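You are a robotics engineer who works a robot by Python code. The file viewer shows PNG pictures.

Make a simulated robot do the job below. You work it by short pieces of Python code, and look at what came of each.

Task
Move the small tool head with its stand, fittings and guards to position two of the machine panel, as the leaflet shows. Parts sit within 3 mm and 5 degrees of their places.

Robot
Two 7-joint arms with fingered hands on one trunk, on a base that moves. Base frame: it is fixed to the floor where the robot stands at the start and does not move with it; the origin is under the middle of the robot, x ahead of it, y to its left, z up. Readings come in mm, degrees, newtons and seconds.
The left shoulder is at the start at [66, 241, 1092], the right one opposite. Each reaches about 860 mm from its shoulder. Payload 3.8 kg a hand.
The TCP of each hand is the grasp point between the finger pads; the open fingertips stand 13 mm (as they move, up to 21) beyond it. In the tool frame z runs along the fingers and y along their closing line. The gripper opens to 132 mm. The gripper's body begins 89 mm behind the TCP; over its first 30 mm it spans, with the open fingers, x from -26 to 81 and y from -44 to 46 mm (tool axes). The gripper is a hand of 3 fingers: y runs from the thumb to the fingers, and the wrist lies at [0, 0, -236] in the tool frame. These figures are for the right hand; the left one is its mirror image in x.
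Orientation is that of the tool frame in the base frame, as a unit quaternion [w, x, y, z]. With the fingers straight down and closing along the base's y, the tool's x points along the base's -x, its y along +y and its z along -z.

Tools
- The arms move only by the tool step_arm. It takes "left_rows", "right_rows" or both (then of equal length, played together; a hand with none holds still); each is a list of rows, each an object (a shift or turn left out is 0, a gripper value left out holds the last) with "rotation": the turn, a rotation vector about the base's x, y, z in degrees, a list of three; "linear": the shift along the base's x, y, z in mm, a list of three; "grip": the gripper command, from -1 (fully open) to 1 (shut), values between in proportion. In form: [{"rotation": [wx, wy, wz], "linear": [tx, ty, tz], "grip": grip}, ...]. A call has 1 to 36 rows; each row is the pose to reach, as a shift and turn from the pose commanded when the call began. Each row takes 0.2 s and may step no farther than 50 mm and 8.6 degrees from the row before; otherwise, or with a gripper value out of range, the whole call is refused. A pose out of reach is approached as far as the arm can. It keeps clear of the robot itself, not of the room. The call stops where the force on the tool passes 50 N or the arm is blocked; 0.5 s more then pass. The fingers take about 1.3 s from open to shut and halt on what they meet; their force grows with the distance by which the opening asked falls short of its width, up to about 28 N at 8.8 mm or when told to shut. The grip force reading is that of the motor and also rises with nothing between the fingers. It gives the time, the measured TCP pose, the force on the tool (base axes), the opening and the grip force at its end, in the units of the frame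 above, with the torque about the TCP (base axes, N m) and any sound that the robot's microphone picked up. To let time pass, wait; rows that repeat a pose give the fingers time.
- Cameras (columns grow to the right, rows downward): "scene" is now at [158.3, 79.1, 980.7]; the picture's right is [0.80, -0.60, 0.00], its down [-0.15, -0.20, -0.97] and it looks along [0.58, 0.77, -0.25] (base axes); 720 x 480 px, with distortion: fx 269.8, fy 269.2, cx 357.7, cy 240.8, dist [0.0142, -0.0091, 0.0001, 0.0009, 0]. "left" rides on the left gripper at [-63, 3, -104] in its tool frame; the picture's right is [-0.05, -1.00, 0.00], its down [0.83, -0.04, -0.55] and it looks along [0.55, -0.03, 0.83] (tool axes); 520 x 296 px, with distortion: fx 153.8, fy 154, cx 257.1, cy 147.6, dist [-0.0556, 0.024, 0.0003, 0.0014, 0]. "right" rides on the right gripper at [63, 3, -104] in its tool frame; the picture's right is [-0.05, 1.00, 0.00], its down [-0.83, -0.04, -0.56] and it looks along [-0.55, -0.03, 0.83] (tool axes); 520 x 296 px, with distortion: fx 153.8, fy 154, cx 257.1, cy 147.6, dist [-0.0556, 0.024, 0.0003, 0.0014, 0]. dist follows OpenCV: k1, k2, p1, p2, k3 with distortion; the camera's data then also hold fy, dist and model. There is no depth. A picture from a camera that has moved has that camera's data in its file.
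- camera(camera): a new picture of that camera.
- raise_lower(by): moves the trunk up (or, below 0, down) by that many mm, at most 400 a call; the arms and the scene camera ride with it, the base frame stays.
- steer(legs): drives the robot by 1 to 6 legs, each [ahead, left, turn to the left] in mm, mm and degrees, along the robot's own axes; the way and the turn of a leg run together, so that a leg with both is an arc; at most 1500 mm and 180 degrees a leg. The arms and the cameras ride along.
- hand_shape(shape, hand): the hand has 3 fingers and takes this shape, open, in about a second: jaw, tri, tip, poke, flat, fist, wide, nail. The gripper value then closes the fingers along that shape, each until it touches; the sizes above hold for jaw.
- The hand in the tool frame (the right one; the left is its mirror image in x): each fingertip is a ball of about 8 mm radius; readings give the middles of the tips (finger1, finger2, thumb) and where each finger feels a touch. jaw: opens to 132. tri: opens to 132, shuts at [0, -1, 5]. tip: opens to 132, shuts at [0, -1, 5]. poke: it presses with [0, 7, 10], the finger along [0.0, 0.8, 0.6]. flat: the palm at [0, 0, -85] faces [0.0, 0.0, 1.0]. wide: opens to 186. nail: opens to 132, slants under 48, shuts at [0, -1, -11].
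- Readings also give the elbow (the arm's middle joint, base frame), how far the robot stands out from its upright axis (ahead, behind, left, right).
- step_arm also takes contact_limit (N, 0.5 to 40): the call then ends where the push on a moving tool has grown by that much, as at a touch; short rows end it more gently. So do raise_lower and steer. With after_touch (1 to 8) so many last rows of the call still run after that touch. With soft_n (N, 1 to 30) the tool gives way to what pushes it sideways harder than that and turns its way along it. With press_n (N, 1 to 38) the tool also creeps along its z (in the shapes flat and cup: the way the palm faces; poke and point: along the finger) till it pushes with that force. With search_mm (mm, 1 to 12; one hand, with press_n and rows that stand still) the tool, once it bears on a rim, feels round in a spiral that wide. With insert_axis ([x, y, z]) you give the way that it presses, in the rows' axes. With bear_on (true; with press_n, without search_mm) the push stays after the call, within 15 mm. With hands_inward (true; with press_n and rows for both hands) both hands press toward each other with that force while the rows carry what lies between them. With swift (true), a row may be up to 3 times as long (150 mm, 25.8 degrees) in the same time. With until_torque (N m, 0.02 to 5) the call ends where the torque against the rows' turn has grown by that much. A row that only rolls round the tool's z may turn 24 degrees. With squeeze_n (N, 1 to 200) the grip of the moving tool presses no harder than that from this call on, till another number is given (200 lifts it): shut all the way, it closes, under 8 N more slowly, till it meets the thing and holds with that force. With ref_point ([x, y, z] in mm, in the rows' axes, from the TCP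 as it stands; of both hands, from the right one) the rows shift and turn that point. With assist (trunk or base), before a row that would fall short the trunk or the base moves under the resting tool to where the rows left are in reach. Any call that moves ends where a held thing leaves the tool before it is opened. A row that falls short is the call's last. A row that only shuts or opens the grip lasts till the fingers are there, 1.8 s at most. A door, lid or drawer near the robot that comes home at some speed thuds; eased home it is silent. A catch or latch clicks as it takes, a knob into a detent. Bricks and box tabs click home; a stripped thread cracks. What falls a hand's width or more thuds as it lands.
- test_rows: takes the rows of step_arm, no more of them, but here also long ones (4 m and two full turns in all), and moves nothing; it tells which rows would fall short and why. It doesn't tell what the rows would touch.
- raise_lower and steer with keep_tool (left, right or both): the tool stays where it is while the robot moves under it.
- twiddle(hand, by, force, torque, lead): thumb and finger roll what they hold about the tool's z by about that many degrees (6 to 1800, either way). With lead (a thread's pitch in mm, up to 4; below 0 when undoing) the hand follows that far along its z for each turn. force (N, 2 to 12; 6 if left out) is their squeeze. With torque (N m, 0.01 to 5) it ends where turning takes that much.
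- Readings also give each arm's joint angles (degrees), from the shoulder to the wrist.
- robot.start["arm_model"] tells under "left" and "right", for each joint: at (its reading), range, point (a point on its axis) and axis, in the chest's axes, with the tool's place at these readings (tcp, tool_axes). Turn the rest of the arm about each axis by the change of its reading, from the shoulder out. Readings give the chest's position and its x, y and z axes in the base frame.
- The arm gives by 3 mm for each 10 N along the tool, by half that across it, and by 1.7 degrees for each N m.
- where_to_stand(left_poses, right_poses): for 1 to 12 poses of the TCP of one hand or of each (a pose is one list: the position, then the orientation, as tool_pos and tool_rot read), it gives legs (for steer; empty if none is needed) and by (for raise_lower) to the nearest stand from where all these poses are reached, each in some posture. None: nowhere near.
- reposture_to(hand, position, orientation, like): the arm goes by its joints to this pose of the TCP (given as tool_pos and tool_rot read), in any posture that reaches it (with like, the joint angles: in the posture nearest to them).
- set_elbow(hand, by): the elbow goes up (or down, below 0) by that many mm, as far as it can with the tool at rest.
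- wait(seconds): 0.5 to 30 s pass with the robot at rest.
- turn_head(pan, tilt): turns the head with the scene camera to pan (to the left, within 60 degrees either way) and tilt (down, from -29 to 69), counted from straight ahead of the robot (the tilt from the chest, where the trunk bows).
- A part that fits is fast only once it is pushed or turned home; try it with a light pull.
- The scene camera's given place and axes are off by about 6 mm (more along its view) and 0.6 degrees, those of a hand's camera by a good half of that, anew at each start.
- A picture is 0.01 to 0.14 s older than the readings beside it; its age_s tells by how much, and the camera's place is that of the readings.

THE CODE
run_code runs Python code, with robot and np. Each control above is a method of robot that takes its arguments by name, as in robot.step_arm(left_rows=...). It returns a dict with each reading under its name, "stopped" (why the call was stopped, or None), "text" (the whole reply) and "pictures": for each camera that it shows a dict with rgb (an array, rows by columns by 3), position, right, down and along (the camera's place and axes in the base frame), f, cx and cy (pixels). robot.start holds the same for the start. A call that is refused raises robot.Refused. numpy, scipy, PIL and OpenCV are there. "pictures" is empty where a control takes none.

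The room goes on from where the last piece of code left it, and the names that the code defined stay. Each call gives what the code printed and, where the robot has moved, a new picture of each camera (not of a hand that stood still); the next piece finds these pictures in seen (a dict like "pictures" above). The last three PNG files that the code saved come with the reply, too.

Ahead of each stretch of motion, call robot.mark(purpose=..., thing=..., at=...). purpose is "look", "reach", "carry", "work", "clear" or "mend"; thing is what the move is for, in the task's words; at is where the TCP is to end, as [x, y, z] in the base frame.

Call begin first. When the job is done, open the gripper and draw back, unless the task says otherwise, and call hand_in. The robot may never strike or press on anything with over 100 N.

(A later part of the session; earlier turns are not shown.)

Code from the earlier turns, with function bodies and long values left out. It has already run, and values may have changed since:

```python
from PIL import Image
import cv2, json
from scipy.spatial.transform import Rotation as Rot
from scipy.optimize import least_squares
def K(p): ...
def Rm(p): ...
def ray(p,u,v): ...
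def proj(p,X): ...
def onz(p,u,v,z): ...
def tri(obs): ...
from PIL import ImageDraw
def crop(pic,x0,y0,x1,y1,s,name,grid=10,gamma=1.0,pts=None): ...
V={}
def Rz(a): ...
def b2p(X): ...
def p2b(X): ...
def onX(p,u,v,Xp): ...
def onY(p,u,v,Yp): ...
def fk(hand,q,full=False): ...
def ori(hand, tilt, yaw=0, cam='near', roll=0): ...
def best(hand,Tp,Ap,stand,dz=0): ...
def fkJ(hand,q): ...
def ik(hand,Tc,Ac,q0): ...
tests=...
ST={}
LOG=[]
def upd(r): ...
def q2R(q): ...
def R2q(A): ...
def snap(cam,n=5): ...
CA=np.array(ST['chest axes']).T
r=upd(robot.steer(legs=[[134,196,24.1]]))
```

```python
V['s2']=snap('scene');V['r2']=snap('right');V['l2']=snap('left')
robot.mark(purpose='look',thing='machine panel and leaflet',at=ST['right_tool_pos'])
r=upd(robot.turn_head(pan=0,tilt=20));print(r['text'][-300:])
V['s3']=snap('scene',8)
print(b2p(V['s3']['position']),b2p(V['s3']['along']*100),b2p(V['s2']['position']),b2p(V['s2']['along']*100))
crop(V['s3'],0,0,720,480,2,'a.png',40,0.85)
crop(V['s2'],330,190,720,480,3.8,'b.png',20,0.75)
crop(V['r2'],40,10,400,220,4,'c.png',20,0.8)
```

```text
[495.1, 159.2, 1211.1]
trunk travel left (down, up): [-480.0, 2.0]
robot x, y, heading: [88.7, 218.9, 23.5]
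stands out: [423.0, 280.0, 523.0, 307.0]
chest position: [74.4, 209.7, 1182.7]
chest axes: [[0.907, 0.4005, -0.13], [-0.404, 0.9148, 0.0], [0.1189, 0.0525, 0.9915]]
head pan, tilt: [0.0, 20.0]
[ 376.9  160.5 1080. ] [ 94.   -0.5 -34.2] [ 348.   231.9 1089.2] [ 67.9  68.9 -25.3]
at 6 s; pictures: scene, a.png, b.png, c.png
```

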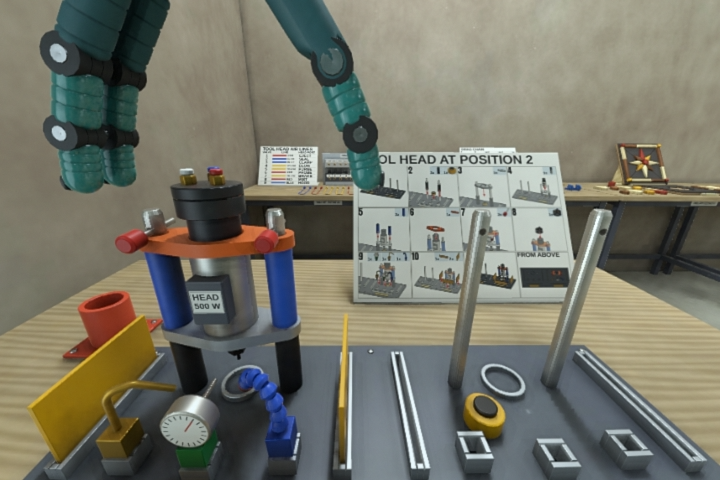

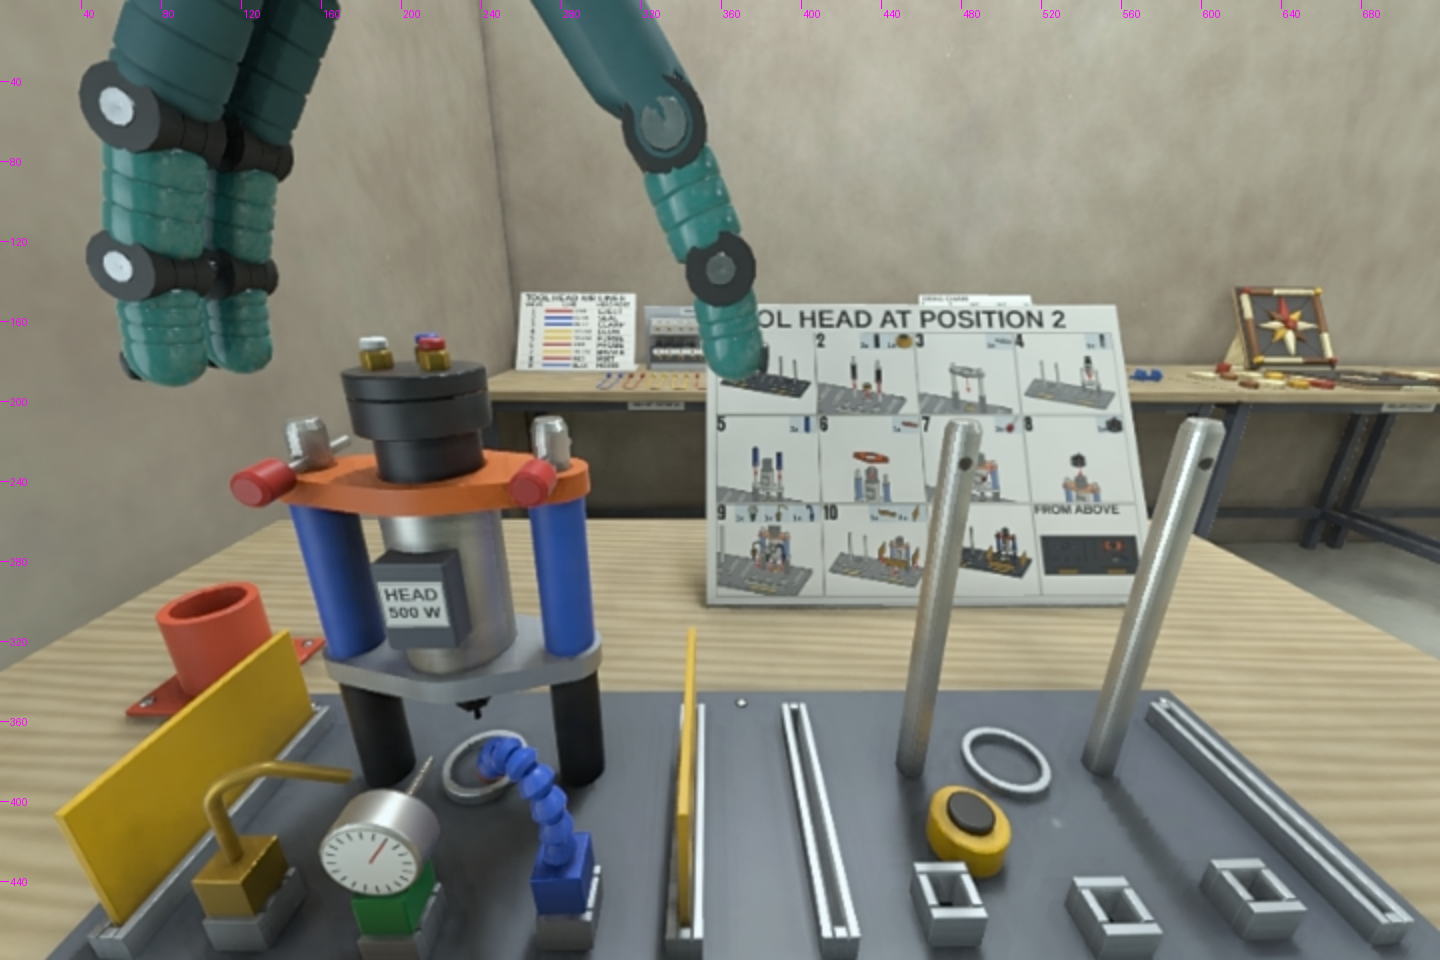

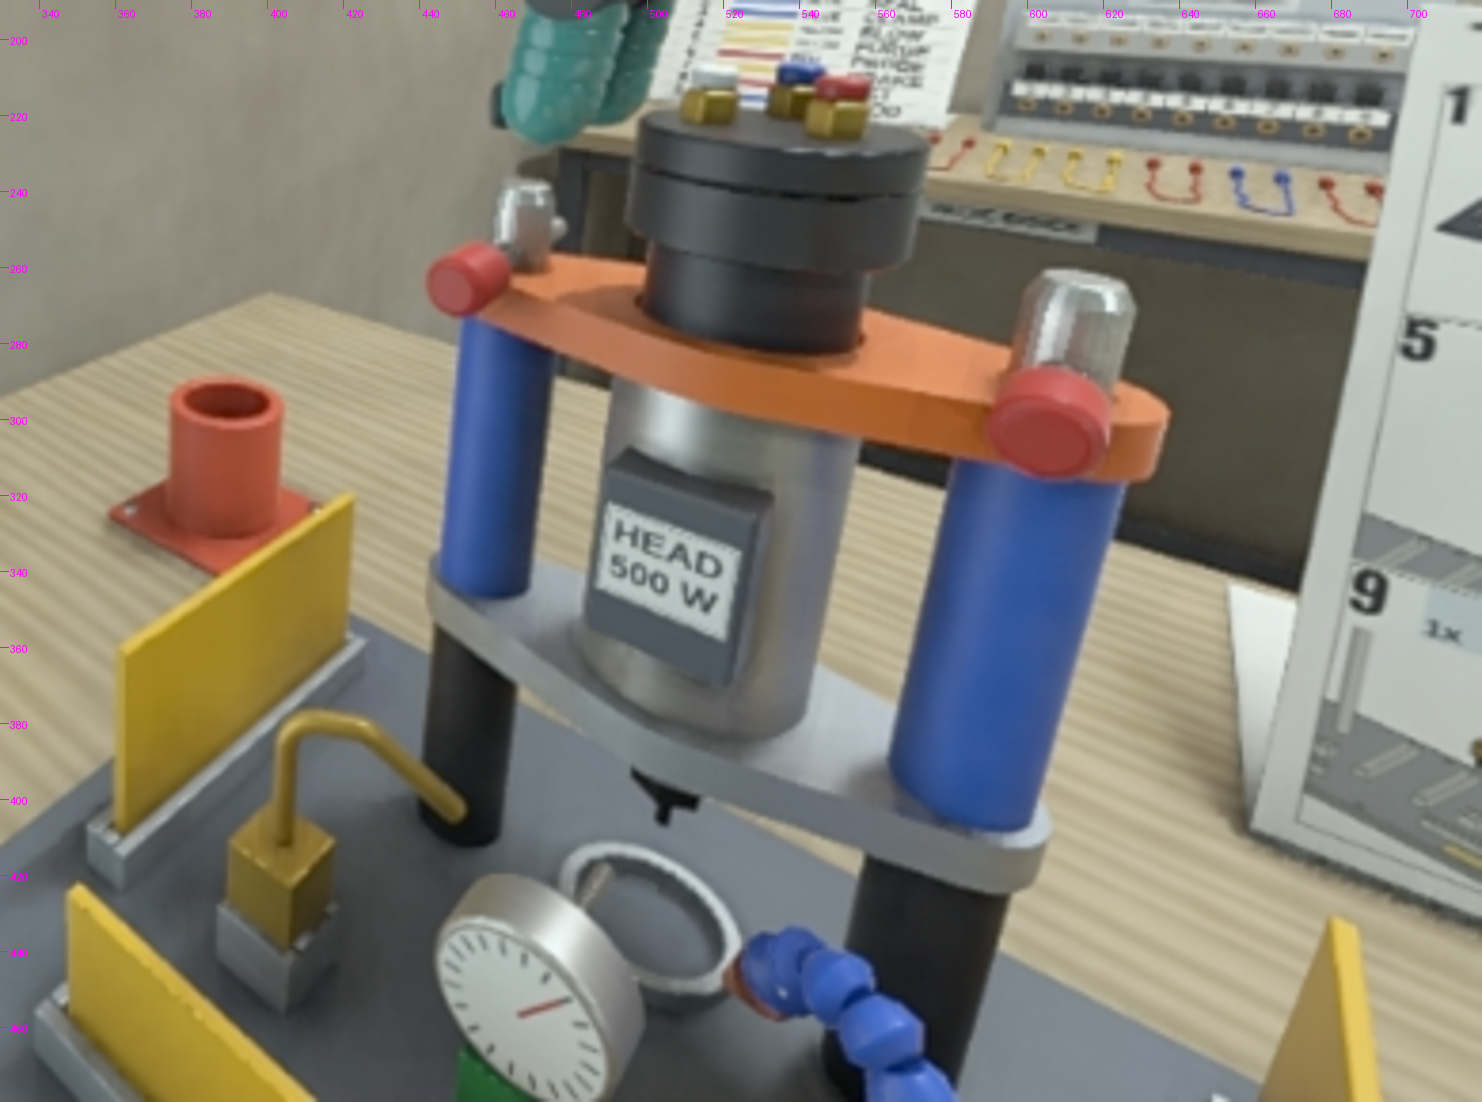

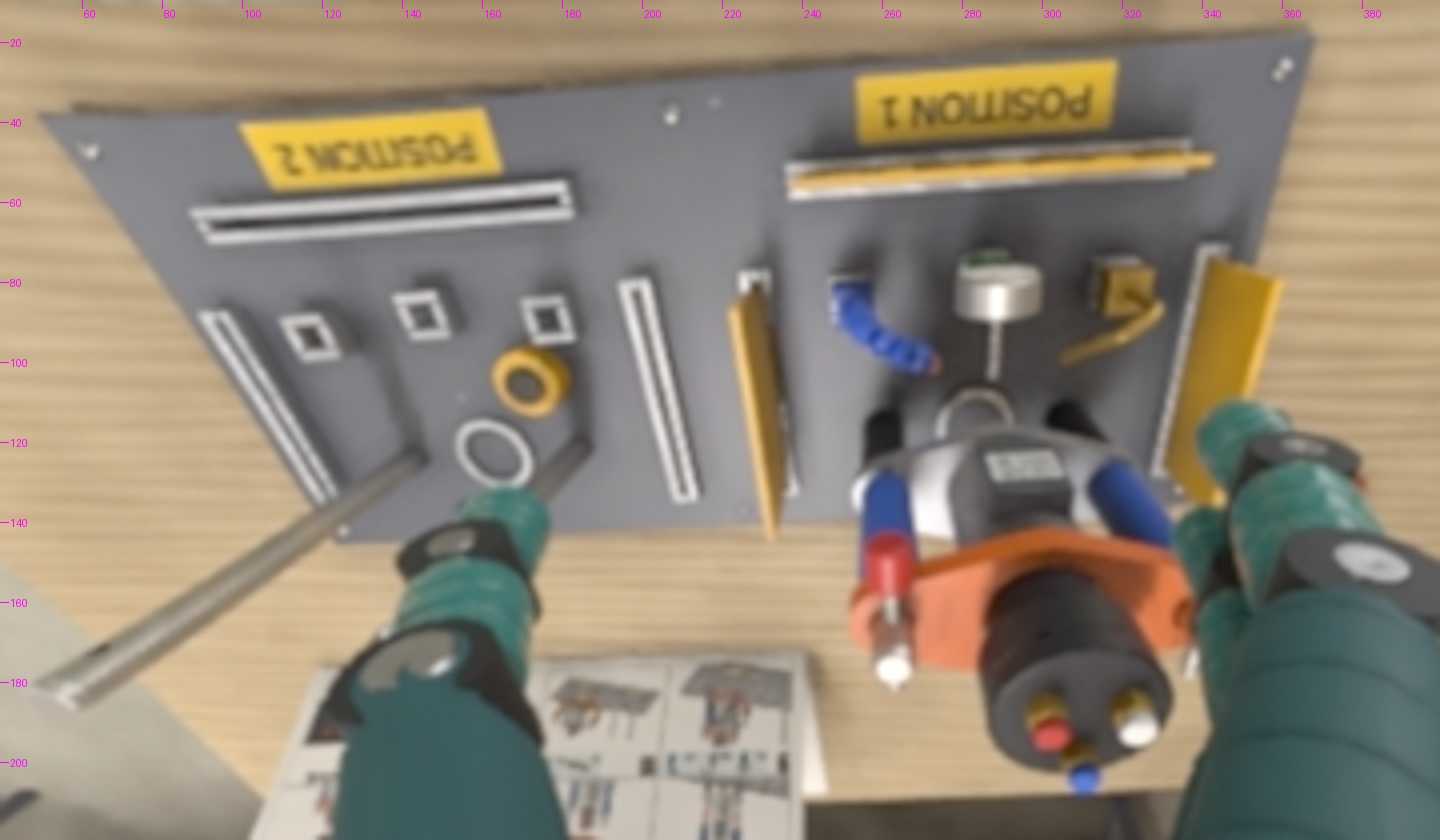

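```python
V['s3']=snap('scene',20)
def sharp(a,amt=0.8,s=1.0):
    a=a.astype(float);return np.clip(a+amt*(a-cv2.GaussianBlur(a,(0,0),s)),0,255).astype(np.uint8)
a=sharp(V['s3']['rgb'])
crop(a,350,160,575,255,6.6,'a.png',0,1.2)
crop(a,350,248,462,303,13,'b.png',0,1.0)
crop(a,470,248,578,303,13,'c.png',0,0.6)
```

```text
at 6 s; pictures: a.png, b.png, c.png
```

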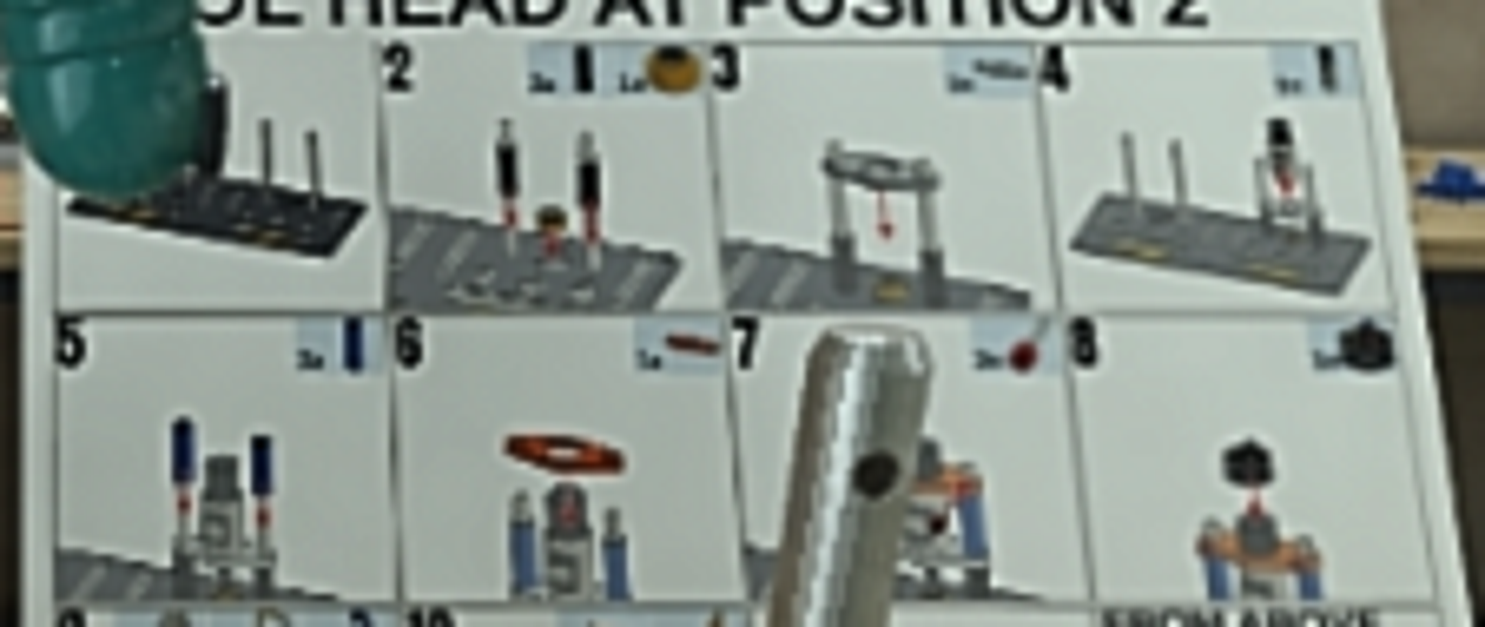

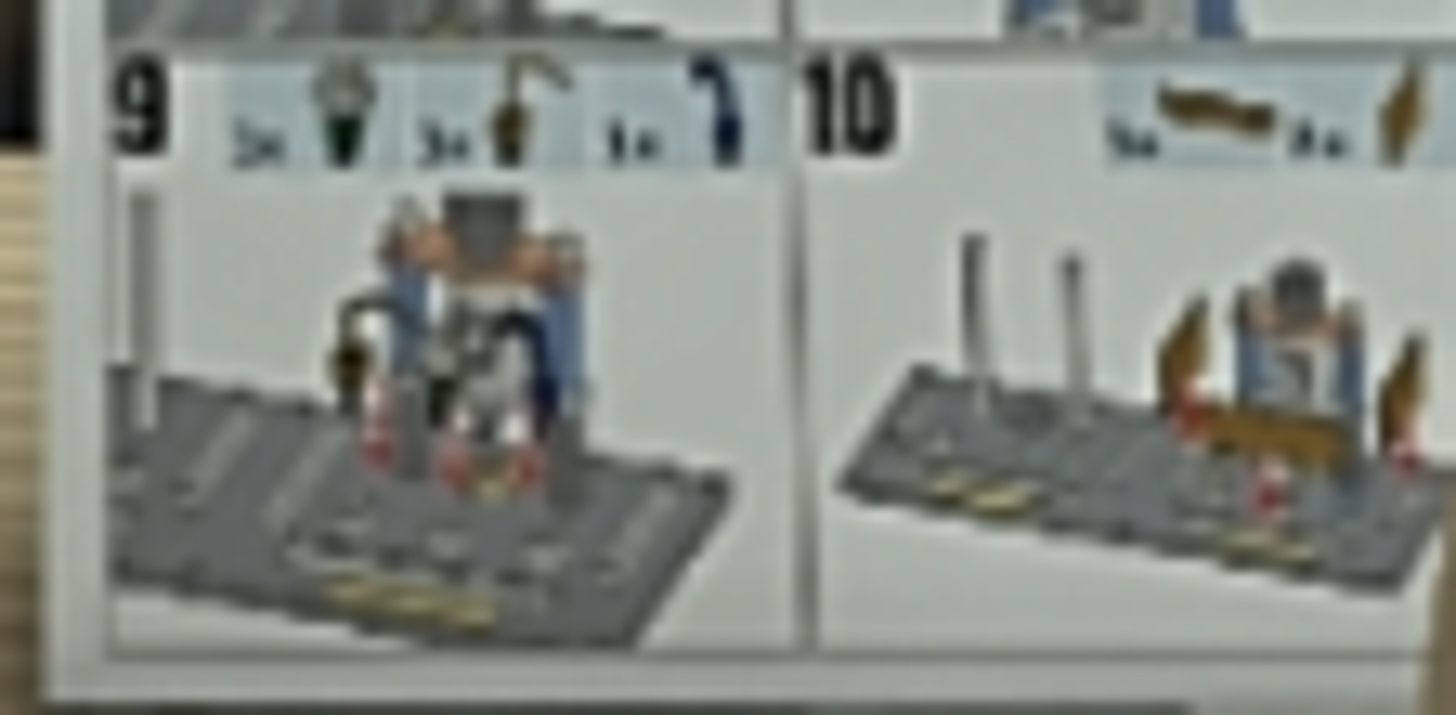

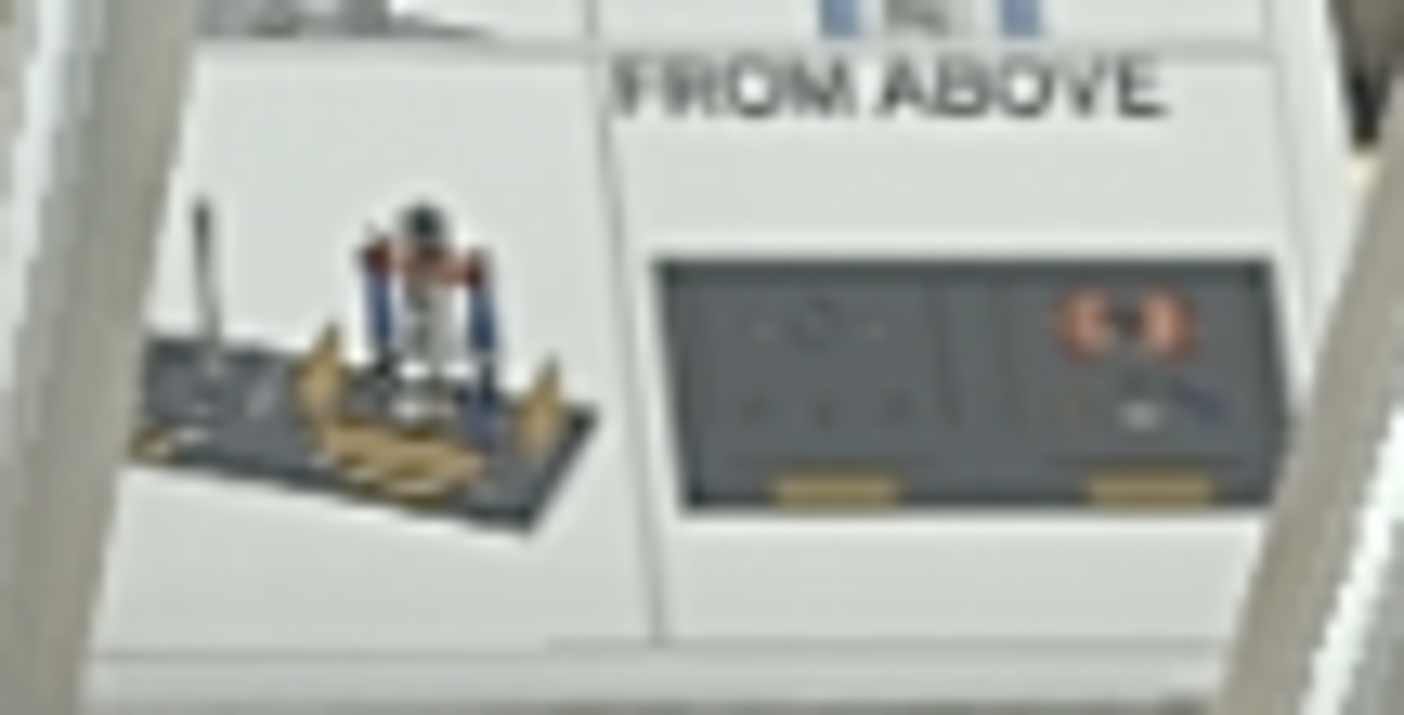

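```python
crop(V['s3'],370,330,720,480,4.2,'a.png',10,0.8)
crop(V['s3'],20,300,370,480,4.2,'b.png',10,0.8)
crop(V['s3'],105,155,305,265,7.4,'c.png',10,0.8)
```

```text
at 6 s; pictures: a.png, b.png, c.png
```

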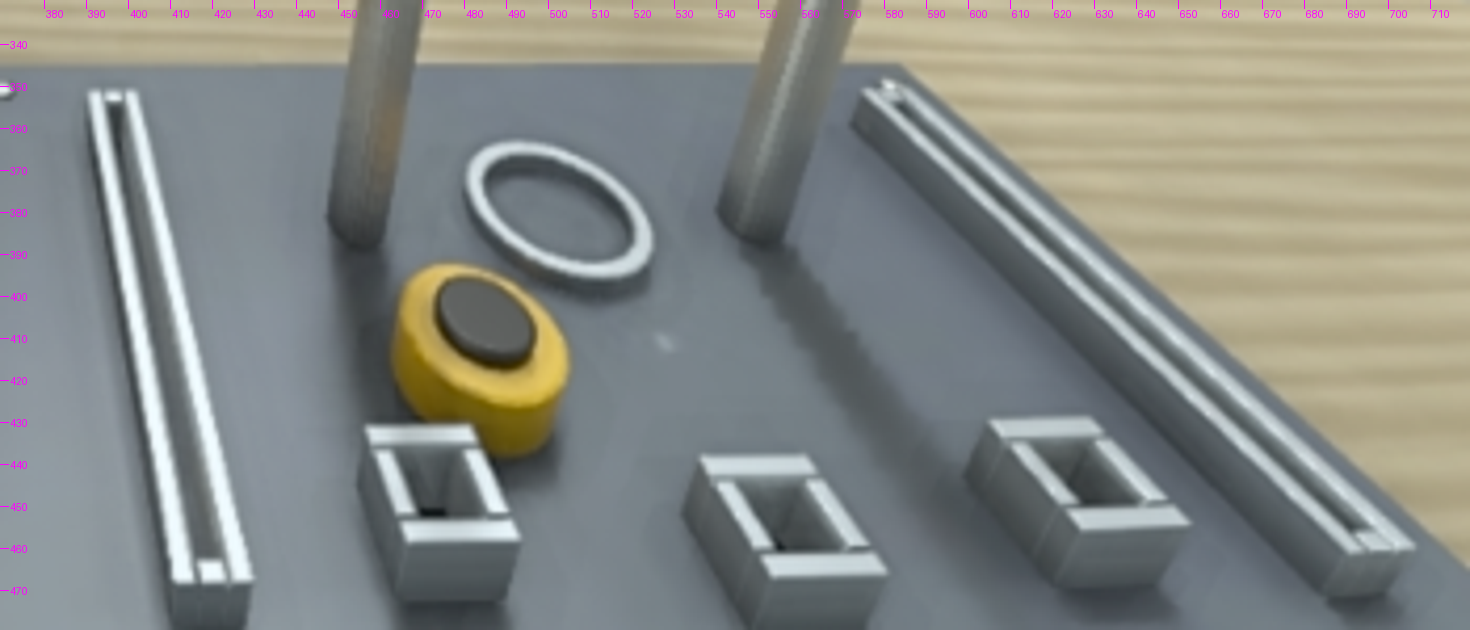

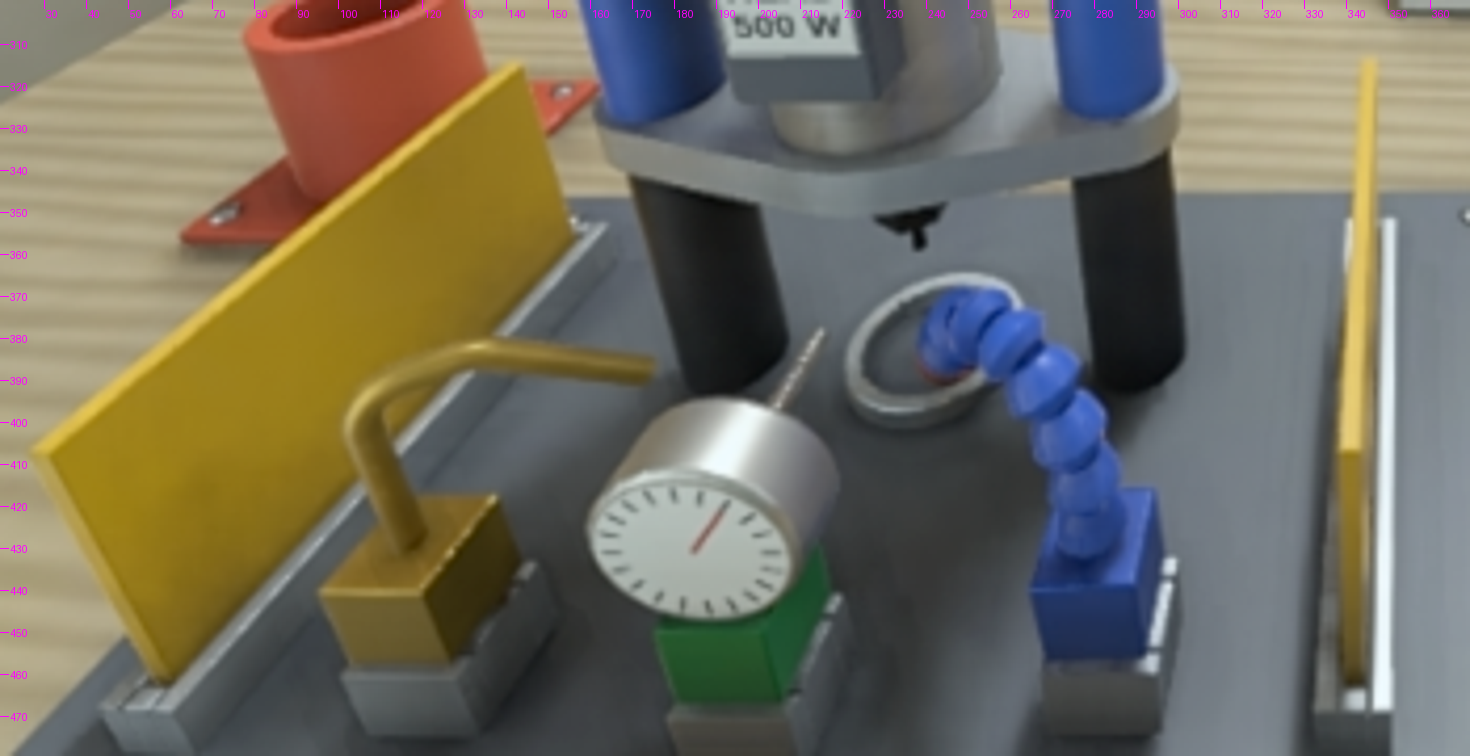

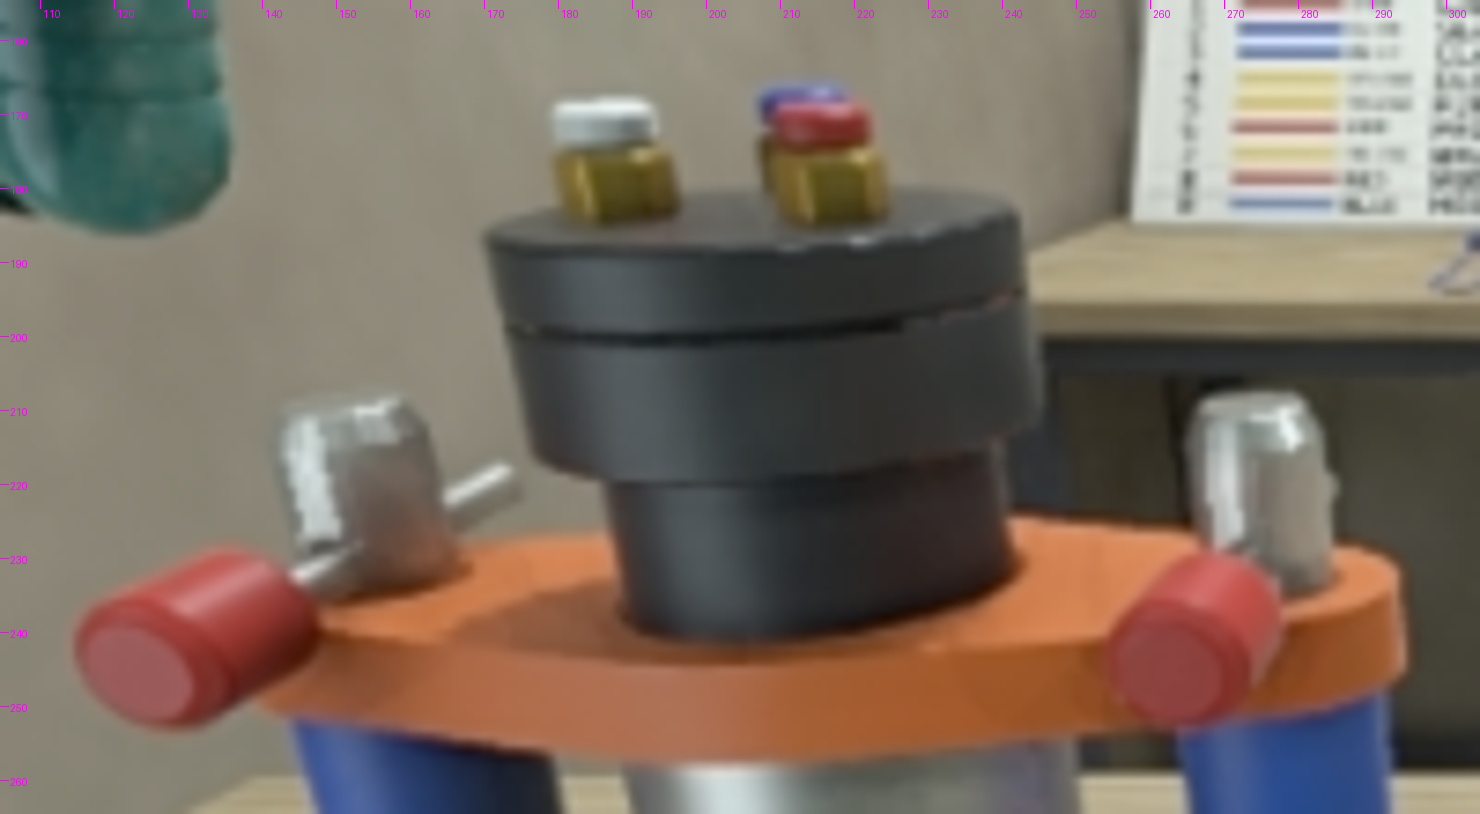

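```python
crop(V['s1'],345,295,625,480,5.3,'a.png',10,0.8)
crop(V['r2'],45,20,245,150,7.4,'b.png',10,0.9)
crop(V['r2'],215,10,375,215,6,'c.png',10,0.8)
```

```text
at 6 s; pictures: a.png, b.png, c.png
```

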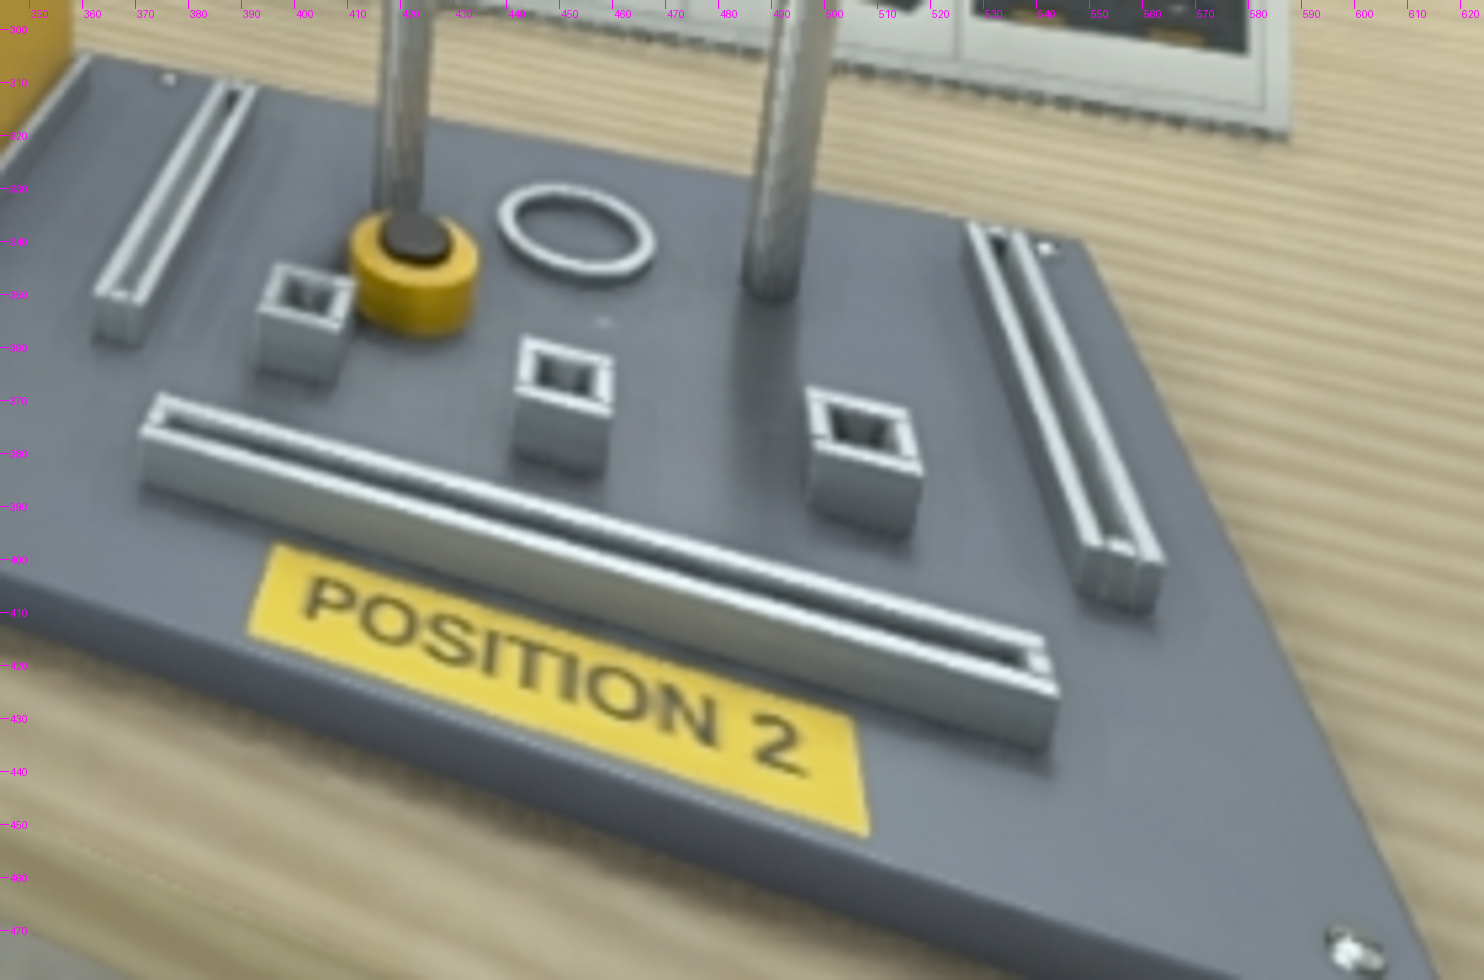

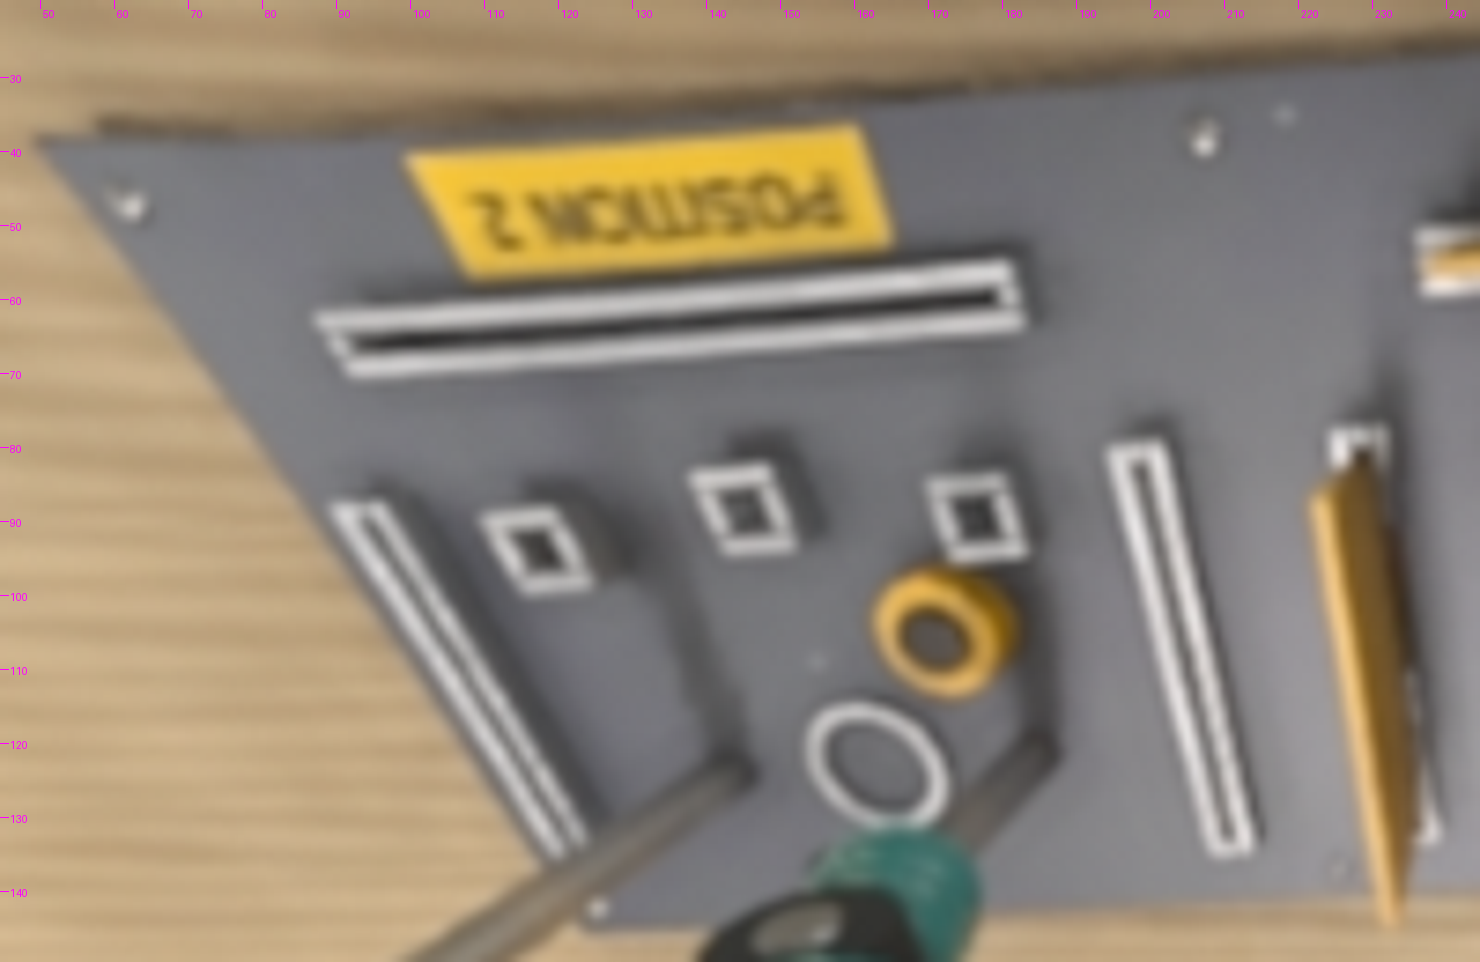

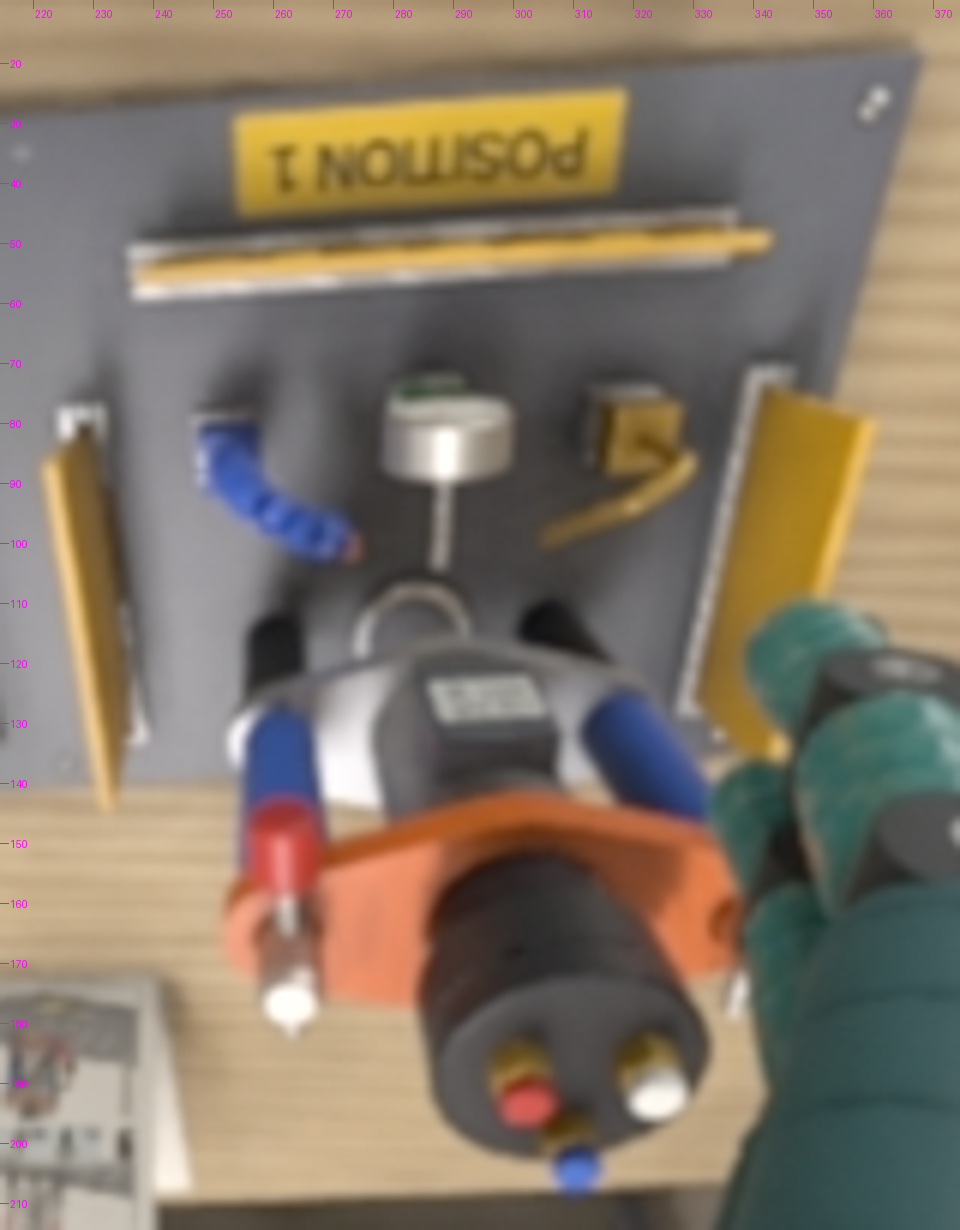

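```python
OBS=[]
def add(view,c,**kw):
    x0,y0,s=c
    for n,xy in kw.items():
        if len(xy)==4:
            a,b,cc,d=[np.r_[p,1.] for p in xy];z=np.cross(np.cross(a,cc),np.cross(b,d));xy=z[:2]/z[2]
        OBS.append((view,n,x0+xy[0]/s-.5,y0+xy[1]/s-.5))
add('s3',(370,330,4.2),sL=[(364,426),(473,426),(521,541),(403,541)],sM=[(699,457),(809,457),(888,575),(767,575)],sR=[(987,420),(1092,419),(1192,526),(1079,527)],ring2=(559.5,210.5),puck=(486,320),spot=(664,341),gLn=(212,581),gLf=(112,91),gRn=(1383,551),gRf=(885,90),cBR=(902,64))
add('s1',(345,295,5.3),sL=[(277,264),(358,279),(343,323),(258,305)],sM=[(522,337),(613,354),(613,411),(514,391)],sR=[(806,387),(907,407),(924,471),(813,448)],ring2=(577,230.5),puck=(416,235),spot=(603,322),TL2=(273,543),BL2=(245,633),TR2=(853,717),BR2=(871,838),gLn=(119,299),gLf=(237,85),gRn=(1125,555),gRf=(994,226),fL=(150,414),fR=(1051,664),cBR=(1082,240))
add('r2',(45,20,7.4),sL=(978,519),sM=(745,510),sR=(537,550),ring2=(877,766),puck=(932,638),spot=(818,661),spot2=(1284,114),BL2=(859,123),TL2=(896,245),BR2=(402,154),TR2=(470,281),gLn=(1136,442),gLf=(1232,856),gRn=(356,502),fL=(1019,293),fR=(330,345),cBR=(586,934))
add('r2',(215,10,6),BL1=(628,88),TL1=(617,191),BR1=(233,115),TR1=(238,217),white=(659,1096),red=(527,1101),blue=(577,1171),p1R=(290,1002))
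add('s0',(390,230,4),sL=(249,212),sM=(483,264),sR=(763,308),ring2=(478,207),puck=(342,186),TL2=(232,363),BL2=(215,412),TR2=(770,492),BR2=(795,563))
add('s0',(240,200,8),TL1=(166,591),BL1=(58,636),TR1=(632,711),BR1=(543,768),spot2=(905,845))
add('s0',(280,115,10),p1R=(838,315),p1L=(333,342),kR=(735,440),kL=(213,449),white=(497,115))
add('r0',(220,0,4),sM=(427,606),sR=(307,662),spot2=(783,277),BL2=(502,391),BR2=(252,497),TR2=(272,543),BR1=(1029,155),TR1=(1003,233))
add('l0',(30,0,4),TL1=(641,308),BL1=(661,345),TR1=(792,239),BR1=(808,278),spot2=(896,230),TL2=(1052,120),BL2=(1062,169),TR2=(1252,38),BR2=(1257,87))
add('l1',(40,0,4.4),TL1=(702,321),BL1=(719,357),TR1=(846,257),BR1=(861,293),TL2=(1090,149),BL2=(1100,191),TR2=(1275,67),BR2=(1281,111))
add('s3',(105,155,7.4),white=(603,104),red=(821,107),p1R=(1252,400),p1L=(341,407),kR=(1171,671),kL=(137,669))
add('s2',(330,190,3.8),white=(714,69),red=(843,80),blue=(801,66),p1R=(1080,282),p1L=(522,186),kR=(1045,431),kL=(452,289))
add('s1',(195,180,6),white=(540,52),p1R=(748,185),p1L=(448,163),kR=(688,270),kL=(377,242),TL1=(129,977),BL1=(46,1035),TR1=(492,1089))
CAL={c:np.zeros(6) for c in('scene','left','right')}
def corr(p,cal=None):
    d=(cal or CAL)[p['cam']];q=dict(p);R=Rm(p)
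    U,_,Vt=np.linalg.svd(R);R=U@Vt
    q['position']=p['position']+R.T@d[:3]
    R2=cv2.Rodrigues(np.radians(d[3:]))[0]@R
    q['right'],q['down'],q['along']=R2;return q
def BA(verbose=True):
    names=sorted({o[1] for o in OBS});names=[n for n in names if sum(o[1]==n for o in OBS)>1]
    X0=np.array([tri([(corr(V[v]),u,w) for v,m,u,w in OBS if m==n])[0] for n in names])
    def f(x):
        cal={'scene':x[:6],'left':x[6:12],'right':x[12:18]};X=dict(zip(names,x[18:].reshape(-1,3)))
        cs={v:corr(V[v],cal) for v in {o[0] for o in OBS}}
        res=[(proj(cs[v],X[n])[0]-[u,w])/0.35 for v,n,u,w in OBS if n in X]
        return np.r_[np.concatenate(res),x[:18]/np.array([4,4,6,.4,.4,.4]+[2.2,2.2,3,.25,.25,.25]*2)]
    r=least_squares(f,np.r_[CAL['scene'],CAL['left'],CAL['right'],X0.ravel()],loss='soft_l1',f_scale=1.5)
    cov=np.linalg.inv(r.jac.T@r.jac);sd=np.sqrt(np.diag(cov))
    cal={'scene':r.x[:6],'left':r.x[6:12],'right':r.x[12:18]}
    X=dict(zip(names,r.x[18:].reshape(-1,3)))
    res=r.fun[:-18].reshape(-1,2)*.35
    print('rms',np.sqrt((res**2).mean()))
    with np.printoptions(precision=2):
        for i,c in enumerate(cal): print(c,cal[c],sd[6*i:6*i+6])
    for o,e in zip([o for o in OBS if o[1] in X],res):
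        if np.abs(e).max()>0.8: print('  out',o[:2],e)
    if verbose:
        for i,n in enumerate(names): print(n,b2p(X[n]),sd[18+3*i:21+3*i])
    return cal,X
cal,XB=BA()
```

```text
rms 0.3296141147157148
scene [ 0.74  3.45  1.63 -0.47 -0.4   0.11] [0.84 1.71 0.6  0.06 0.06 0.04]
left [-1.02  1.16 -0.37 -0.3  -0.11  0.33] [1.59 1.67 1.95 0.2  0.15 0.14]
right [ 2.27 -0.07 -0.16 -0.13 -0.05  0.13] [0.62 1.3  1.51 0.15 0.06 0.05]
  out ('r2', 'TR2') [-0.3 -1.1]
  out ('s0', 'p1R') [0.8 0.8]
  out ('r0', 'BR2') [0.1 0.9]
  out ('l0', 'TR2') [ 0.2 -0.9]
  out ('s3', 'p1R') [-0.3  1. ]
  out ('s2', 'kR') [-0.4  2. ]
BL1 [443.8 348.8 814.3] [0.6 0.8 1.9]
BL2 [443.7  48.3 813.6] [0.5 0.7 1.8]
BR1 [443.8 228.3 814. ] [0.6 0.8 1.8]
BR2 [443.4 -72.  814.8] [0.6 0.6 1.8]
TL1 [470.3 349.  814.5] [0.6 0.9 1.9]
TL2 [470.2  48.4 813.8] [0.6 0.7 1.8]
TR1 [469.8 228.6 814. ] [0.6 0.9 1.9]
TR2 [469.3 -71.9 815.2] [0.7 0.6 1.8]
blue [ 633.   288.  1056.4] [1.1 0.8 1.8]
cBR [ 682.4 -161.   813.5] [1.  0.7 1.9]
fL [483.9  84.  827.2] [0.7 0.7 1.9]
fR [ 483.8 -108.   828.2] [0.7 0.6 1.8]
gLf [655.5 106.3 827.2] [1.4 0.8 2.1]
gLn [523.2 106.3 827.5] [0.6 0.7 1.9]
gRf [ 655.2 -130.   827.4] [1.1 0.7 1.9]
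gRn [ 523.4 -130.6  826.9] [0.5 0.6 1.8]
kL [ 579.5  342.1 1000.9] [0.9 1.5 1.8]
kR [ 580.5  232.7 1000.7] [1.2 0.8 1.8]
p1L [ 617.7  342.9 1020.7] [1.2 1.7 1.8]
p1R [ 618.1  233.1 1020.8] [0.9 0.6 1.8]
puck [572.   31.8 835.7] [0.6 0.7 1.8]
red [ 611.2  275.8 1056.5] [0.9 0.8 1.8]
ring2 [617.9 -12.2 819.8] [0.7 0.6 1.8]
sL [538.   56.7 833. ] [0.6 0.7 1.8]
sM [531.7 -11.8 832.2] [0.5 0.6 1.8]
sR [538.7 -80.  832.1] [0.5 0.6 1.8]
spot [583.3 -21.4 814. ] [0.7 0.7 1.9]
spot2 [448.9 160.4 814.1] [0.5 0.7 1.8]
white [ 610.8  299.9 1057. ] [0.8 0.8 1.8]
at 6 s; pictures: none, as the robot has not moved
```

```python
CAL=cal
def pp(p,Xp): return proj(corr(p),p2b(Xp))
def Z(p,u,v,z): return b2p(onz(corr(p),u,v,z))
def XX(p,u,v,x): return onX(corr(p),u,v,x)
def YY(p,u,v,y): return onY(corr(p),u,v,y)
def circ(c,r,ax='z',n=72):
    t=np.linspace(0,2*np.pi,n+1);c=np.array(c,float)
    if isinstance(ax,str): ax={'z':[0,0,1],'x':[1,0,0],'y':[0,1,0]}[ax]
    ax=np.array(ax,float);ax/=np.linalg.norm(ax);a=np.cross(ax,[0.3,0.5,0.7]);a/=np.linalg.norm(a);b=np.cross(ax,a)
    return c+r*(np.outer(np.cos(t),a)+np.outer(np.sin(t),b))
def cyl(a,b,r):
    a=np.array(a,float);b=np.array(b,float);return [('cyl',a,b,r)]
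def vcyl(x,y,z0,z1,r): return cyl([x,y,z0],[x,y,z1],r)
def box(c,sz,A=np.eye(3)):
    c=np.array(c,float);s=np.array(sz)/2.;o=[]
    for i in range(3):
        j,k=(i+1)%3,(i+2)%3
        for a in(-1,1):
            for b in(-1,1):
                p=np.zeros((9,3));p[:,i]=np.linspace(-s[i],s[i],9);p[:,j]=a*s[j];p[:,k]=b*s[k];o.append(c+p@A.T)
    return o
def ball(c,r): return [('ball',np.array(c,float),r)]
def show(p,items,x0,y0,x1,y1,s,name,gamma=0.75,col=(0,255,0),grid=10):
    crop(p,x0,y0,x1,y1,s,name,grid,gamma);im=Image.open(name);d=ImageDraw.Draw(im)
    cp=b2p(corr(p)['position']);al=b2p(corr(p)['along']);lines=[]
    for it in items:
        if isinstance(it,tuple) and it[0]=='cyl':
            _,a,b,r=it;ax=(b-a)/np.linalg.norm(b-a);lines+=[circ(a,r,ax),circ(b,r,ax)]
            w=cp-a;w=w-ax*(w@ax);D=np.linalg.norm(w);w/=D;n=np.cross(ax,w)
            if D>r:
                for sg in(-1,1):
                    o=r*(w*r/D+sg*n*np.sqrt(1-(r/D)**2));lines.append(np.linspace(a+o,b+o,9))
        elif isinstance(it,tuple) and it[0]=='ball': lines.append(circ(it[1],it[2],cp-it[1]))
        else: lines.append(np.array(it,float))
    for l in lines:
        if ((l-cp)@al).min()<5: continue
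        uv=(pp(p,l)-[x0,y0]+.5)*s
        if np.abs(uv).max()<2e4: d.line([tuple(x) for x in uv],fill=col,width=1)
    im.save(name)
def view(p,items,pts,name,m=15,W=1400,H=1000,**kw):
    uv=pp(p,pts);hh,ww=p['rgb'].shape[:2]
    x0,y0=np.maximum(0,np.floor(uv.min(0)-m)).astype(int);x1,y1=np.minimum([ww,hh],np.ceil(uv.max(0)+m)).astype(int)
    s=round(min(W/(x1-x0),H/(y1-y0),14),1);show(p,items,x0,y0,x1,y1,s,name,**kw);print(name,(x0,y0,s));return (x0,y0,s)
def plate(x,y,z,R=34,r=16,d=55,yaw=0):
    ps=np.r_[circ([0,0,0],R),circ([0,d,0],r),circ([0,-d,0],r)]
    hh=cv2.convexHull(ps[:,:2].astype(np.float32))[:,0];hh=np.r_[hh,hh[:1]]
    return [np.c_[hh,np.zeros(len(hh))]@Rz(np.radians(yaw)).T+[x,y,z]]
cx,c1,c2,z0=618,288,-12,814
M=[]
for sg in(-1,1):
    M+=vcyl(cx,c1+55*sg,z0,z0+72,12)+vcyl(cx,c1+55*sg,z0+84,z0+170,12)+vcyl(cx,c1+55*sg,z0+182,z0+204,7)
    M+=cyl([580,c1+55*sg,1001],[600,c1+55*sg,1001],7)+cyl([600,c1+55*sg,1001],[642,c1+55*sg,1001],2)
M+=plate(cx,c1,z0+72)+plate(cx,c1,z0+84)+plate(cx,c1,z0+170)+plate(cx,c1,z0+182)
M+=vcyl(cx,c1,z0+84,z0+170,25)+vcyl(cx,c1,z0+182,z0+202,20)+vcyl(cx,c1,z0+202,z0+230,26)
show(V['s3'],M,105,155,315,400,4.6,'a.png')
show(V['s2'],M,430,195,650,430,4.8,'b.png')
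show(V['r2'],M,240,100,345,215,9,'c.png')
```

```text
at 6 s; pictures: a.png, b.png, c.png
```

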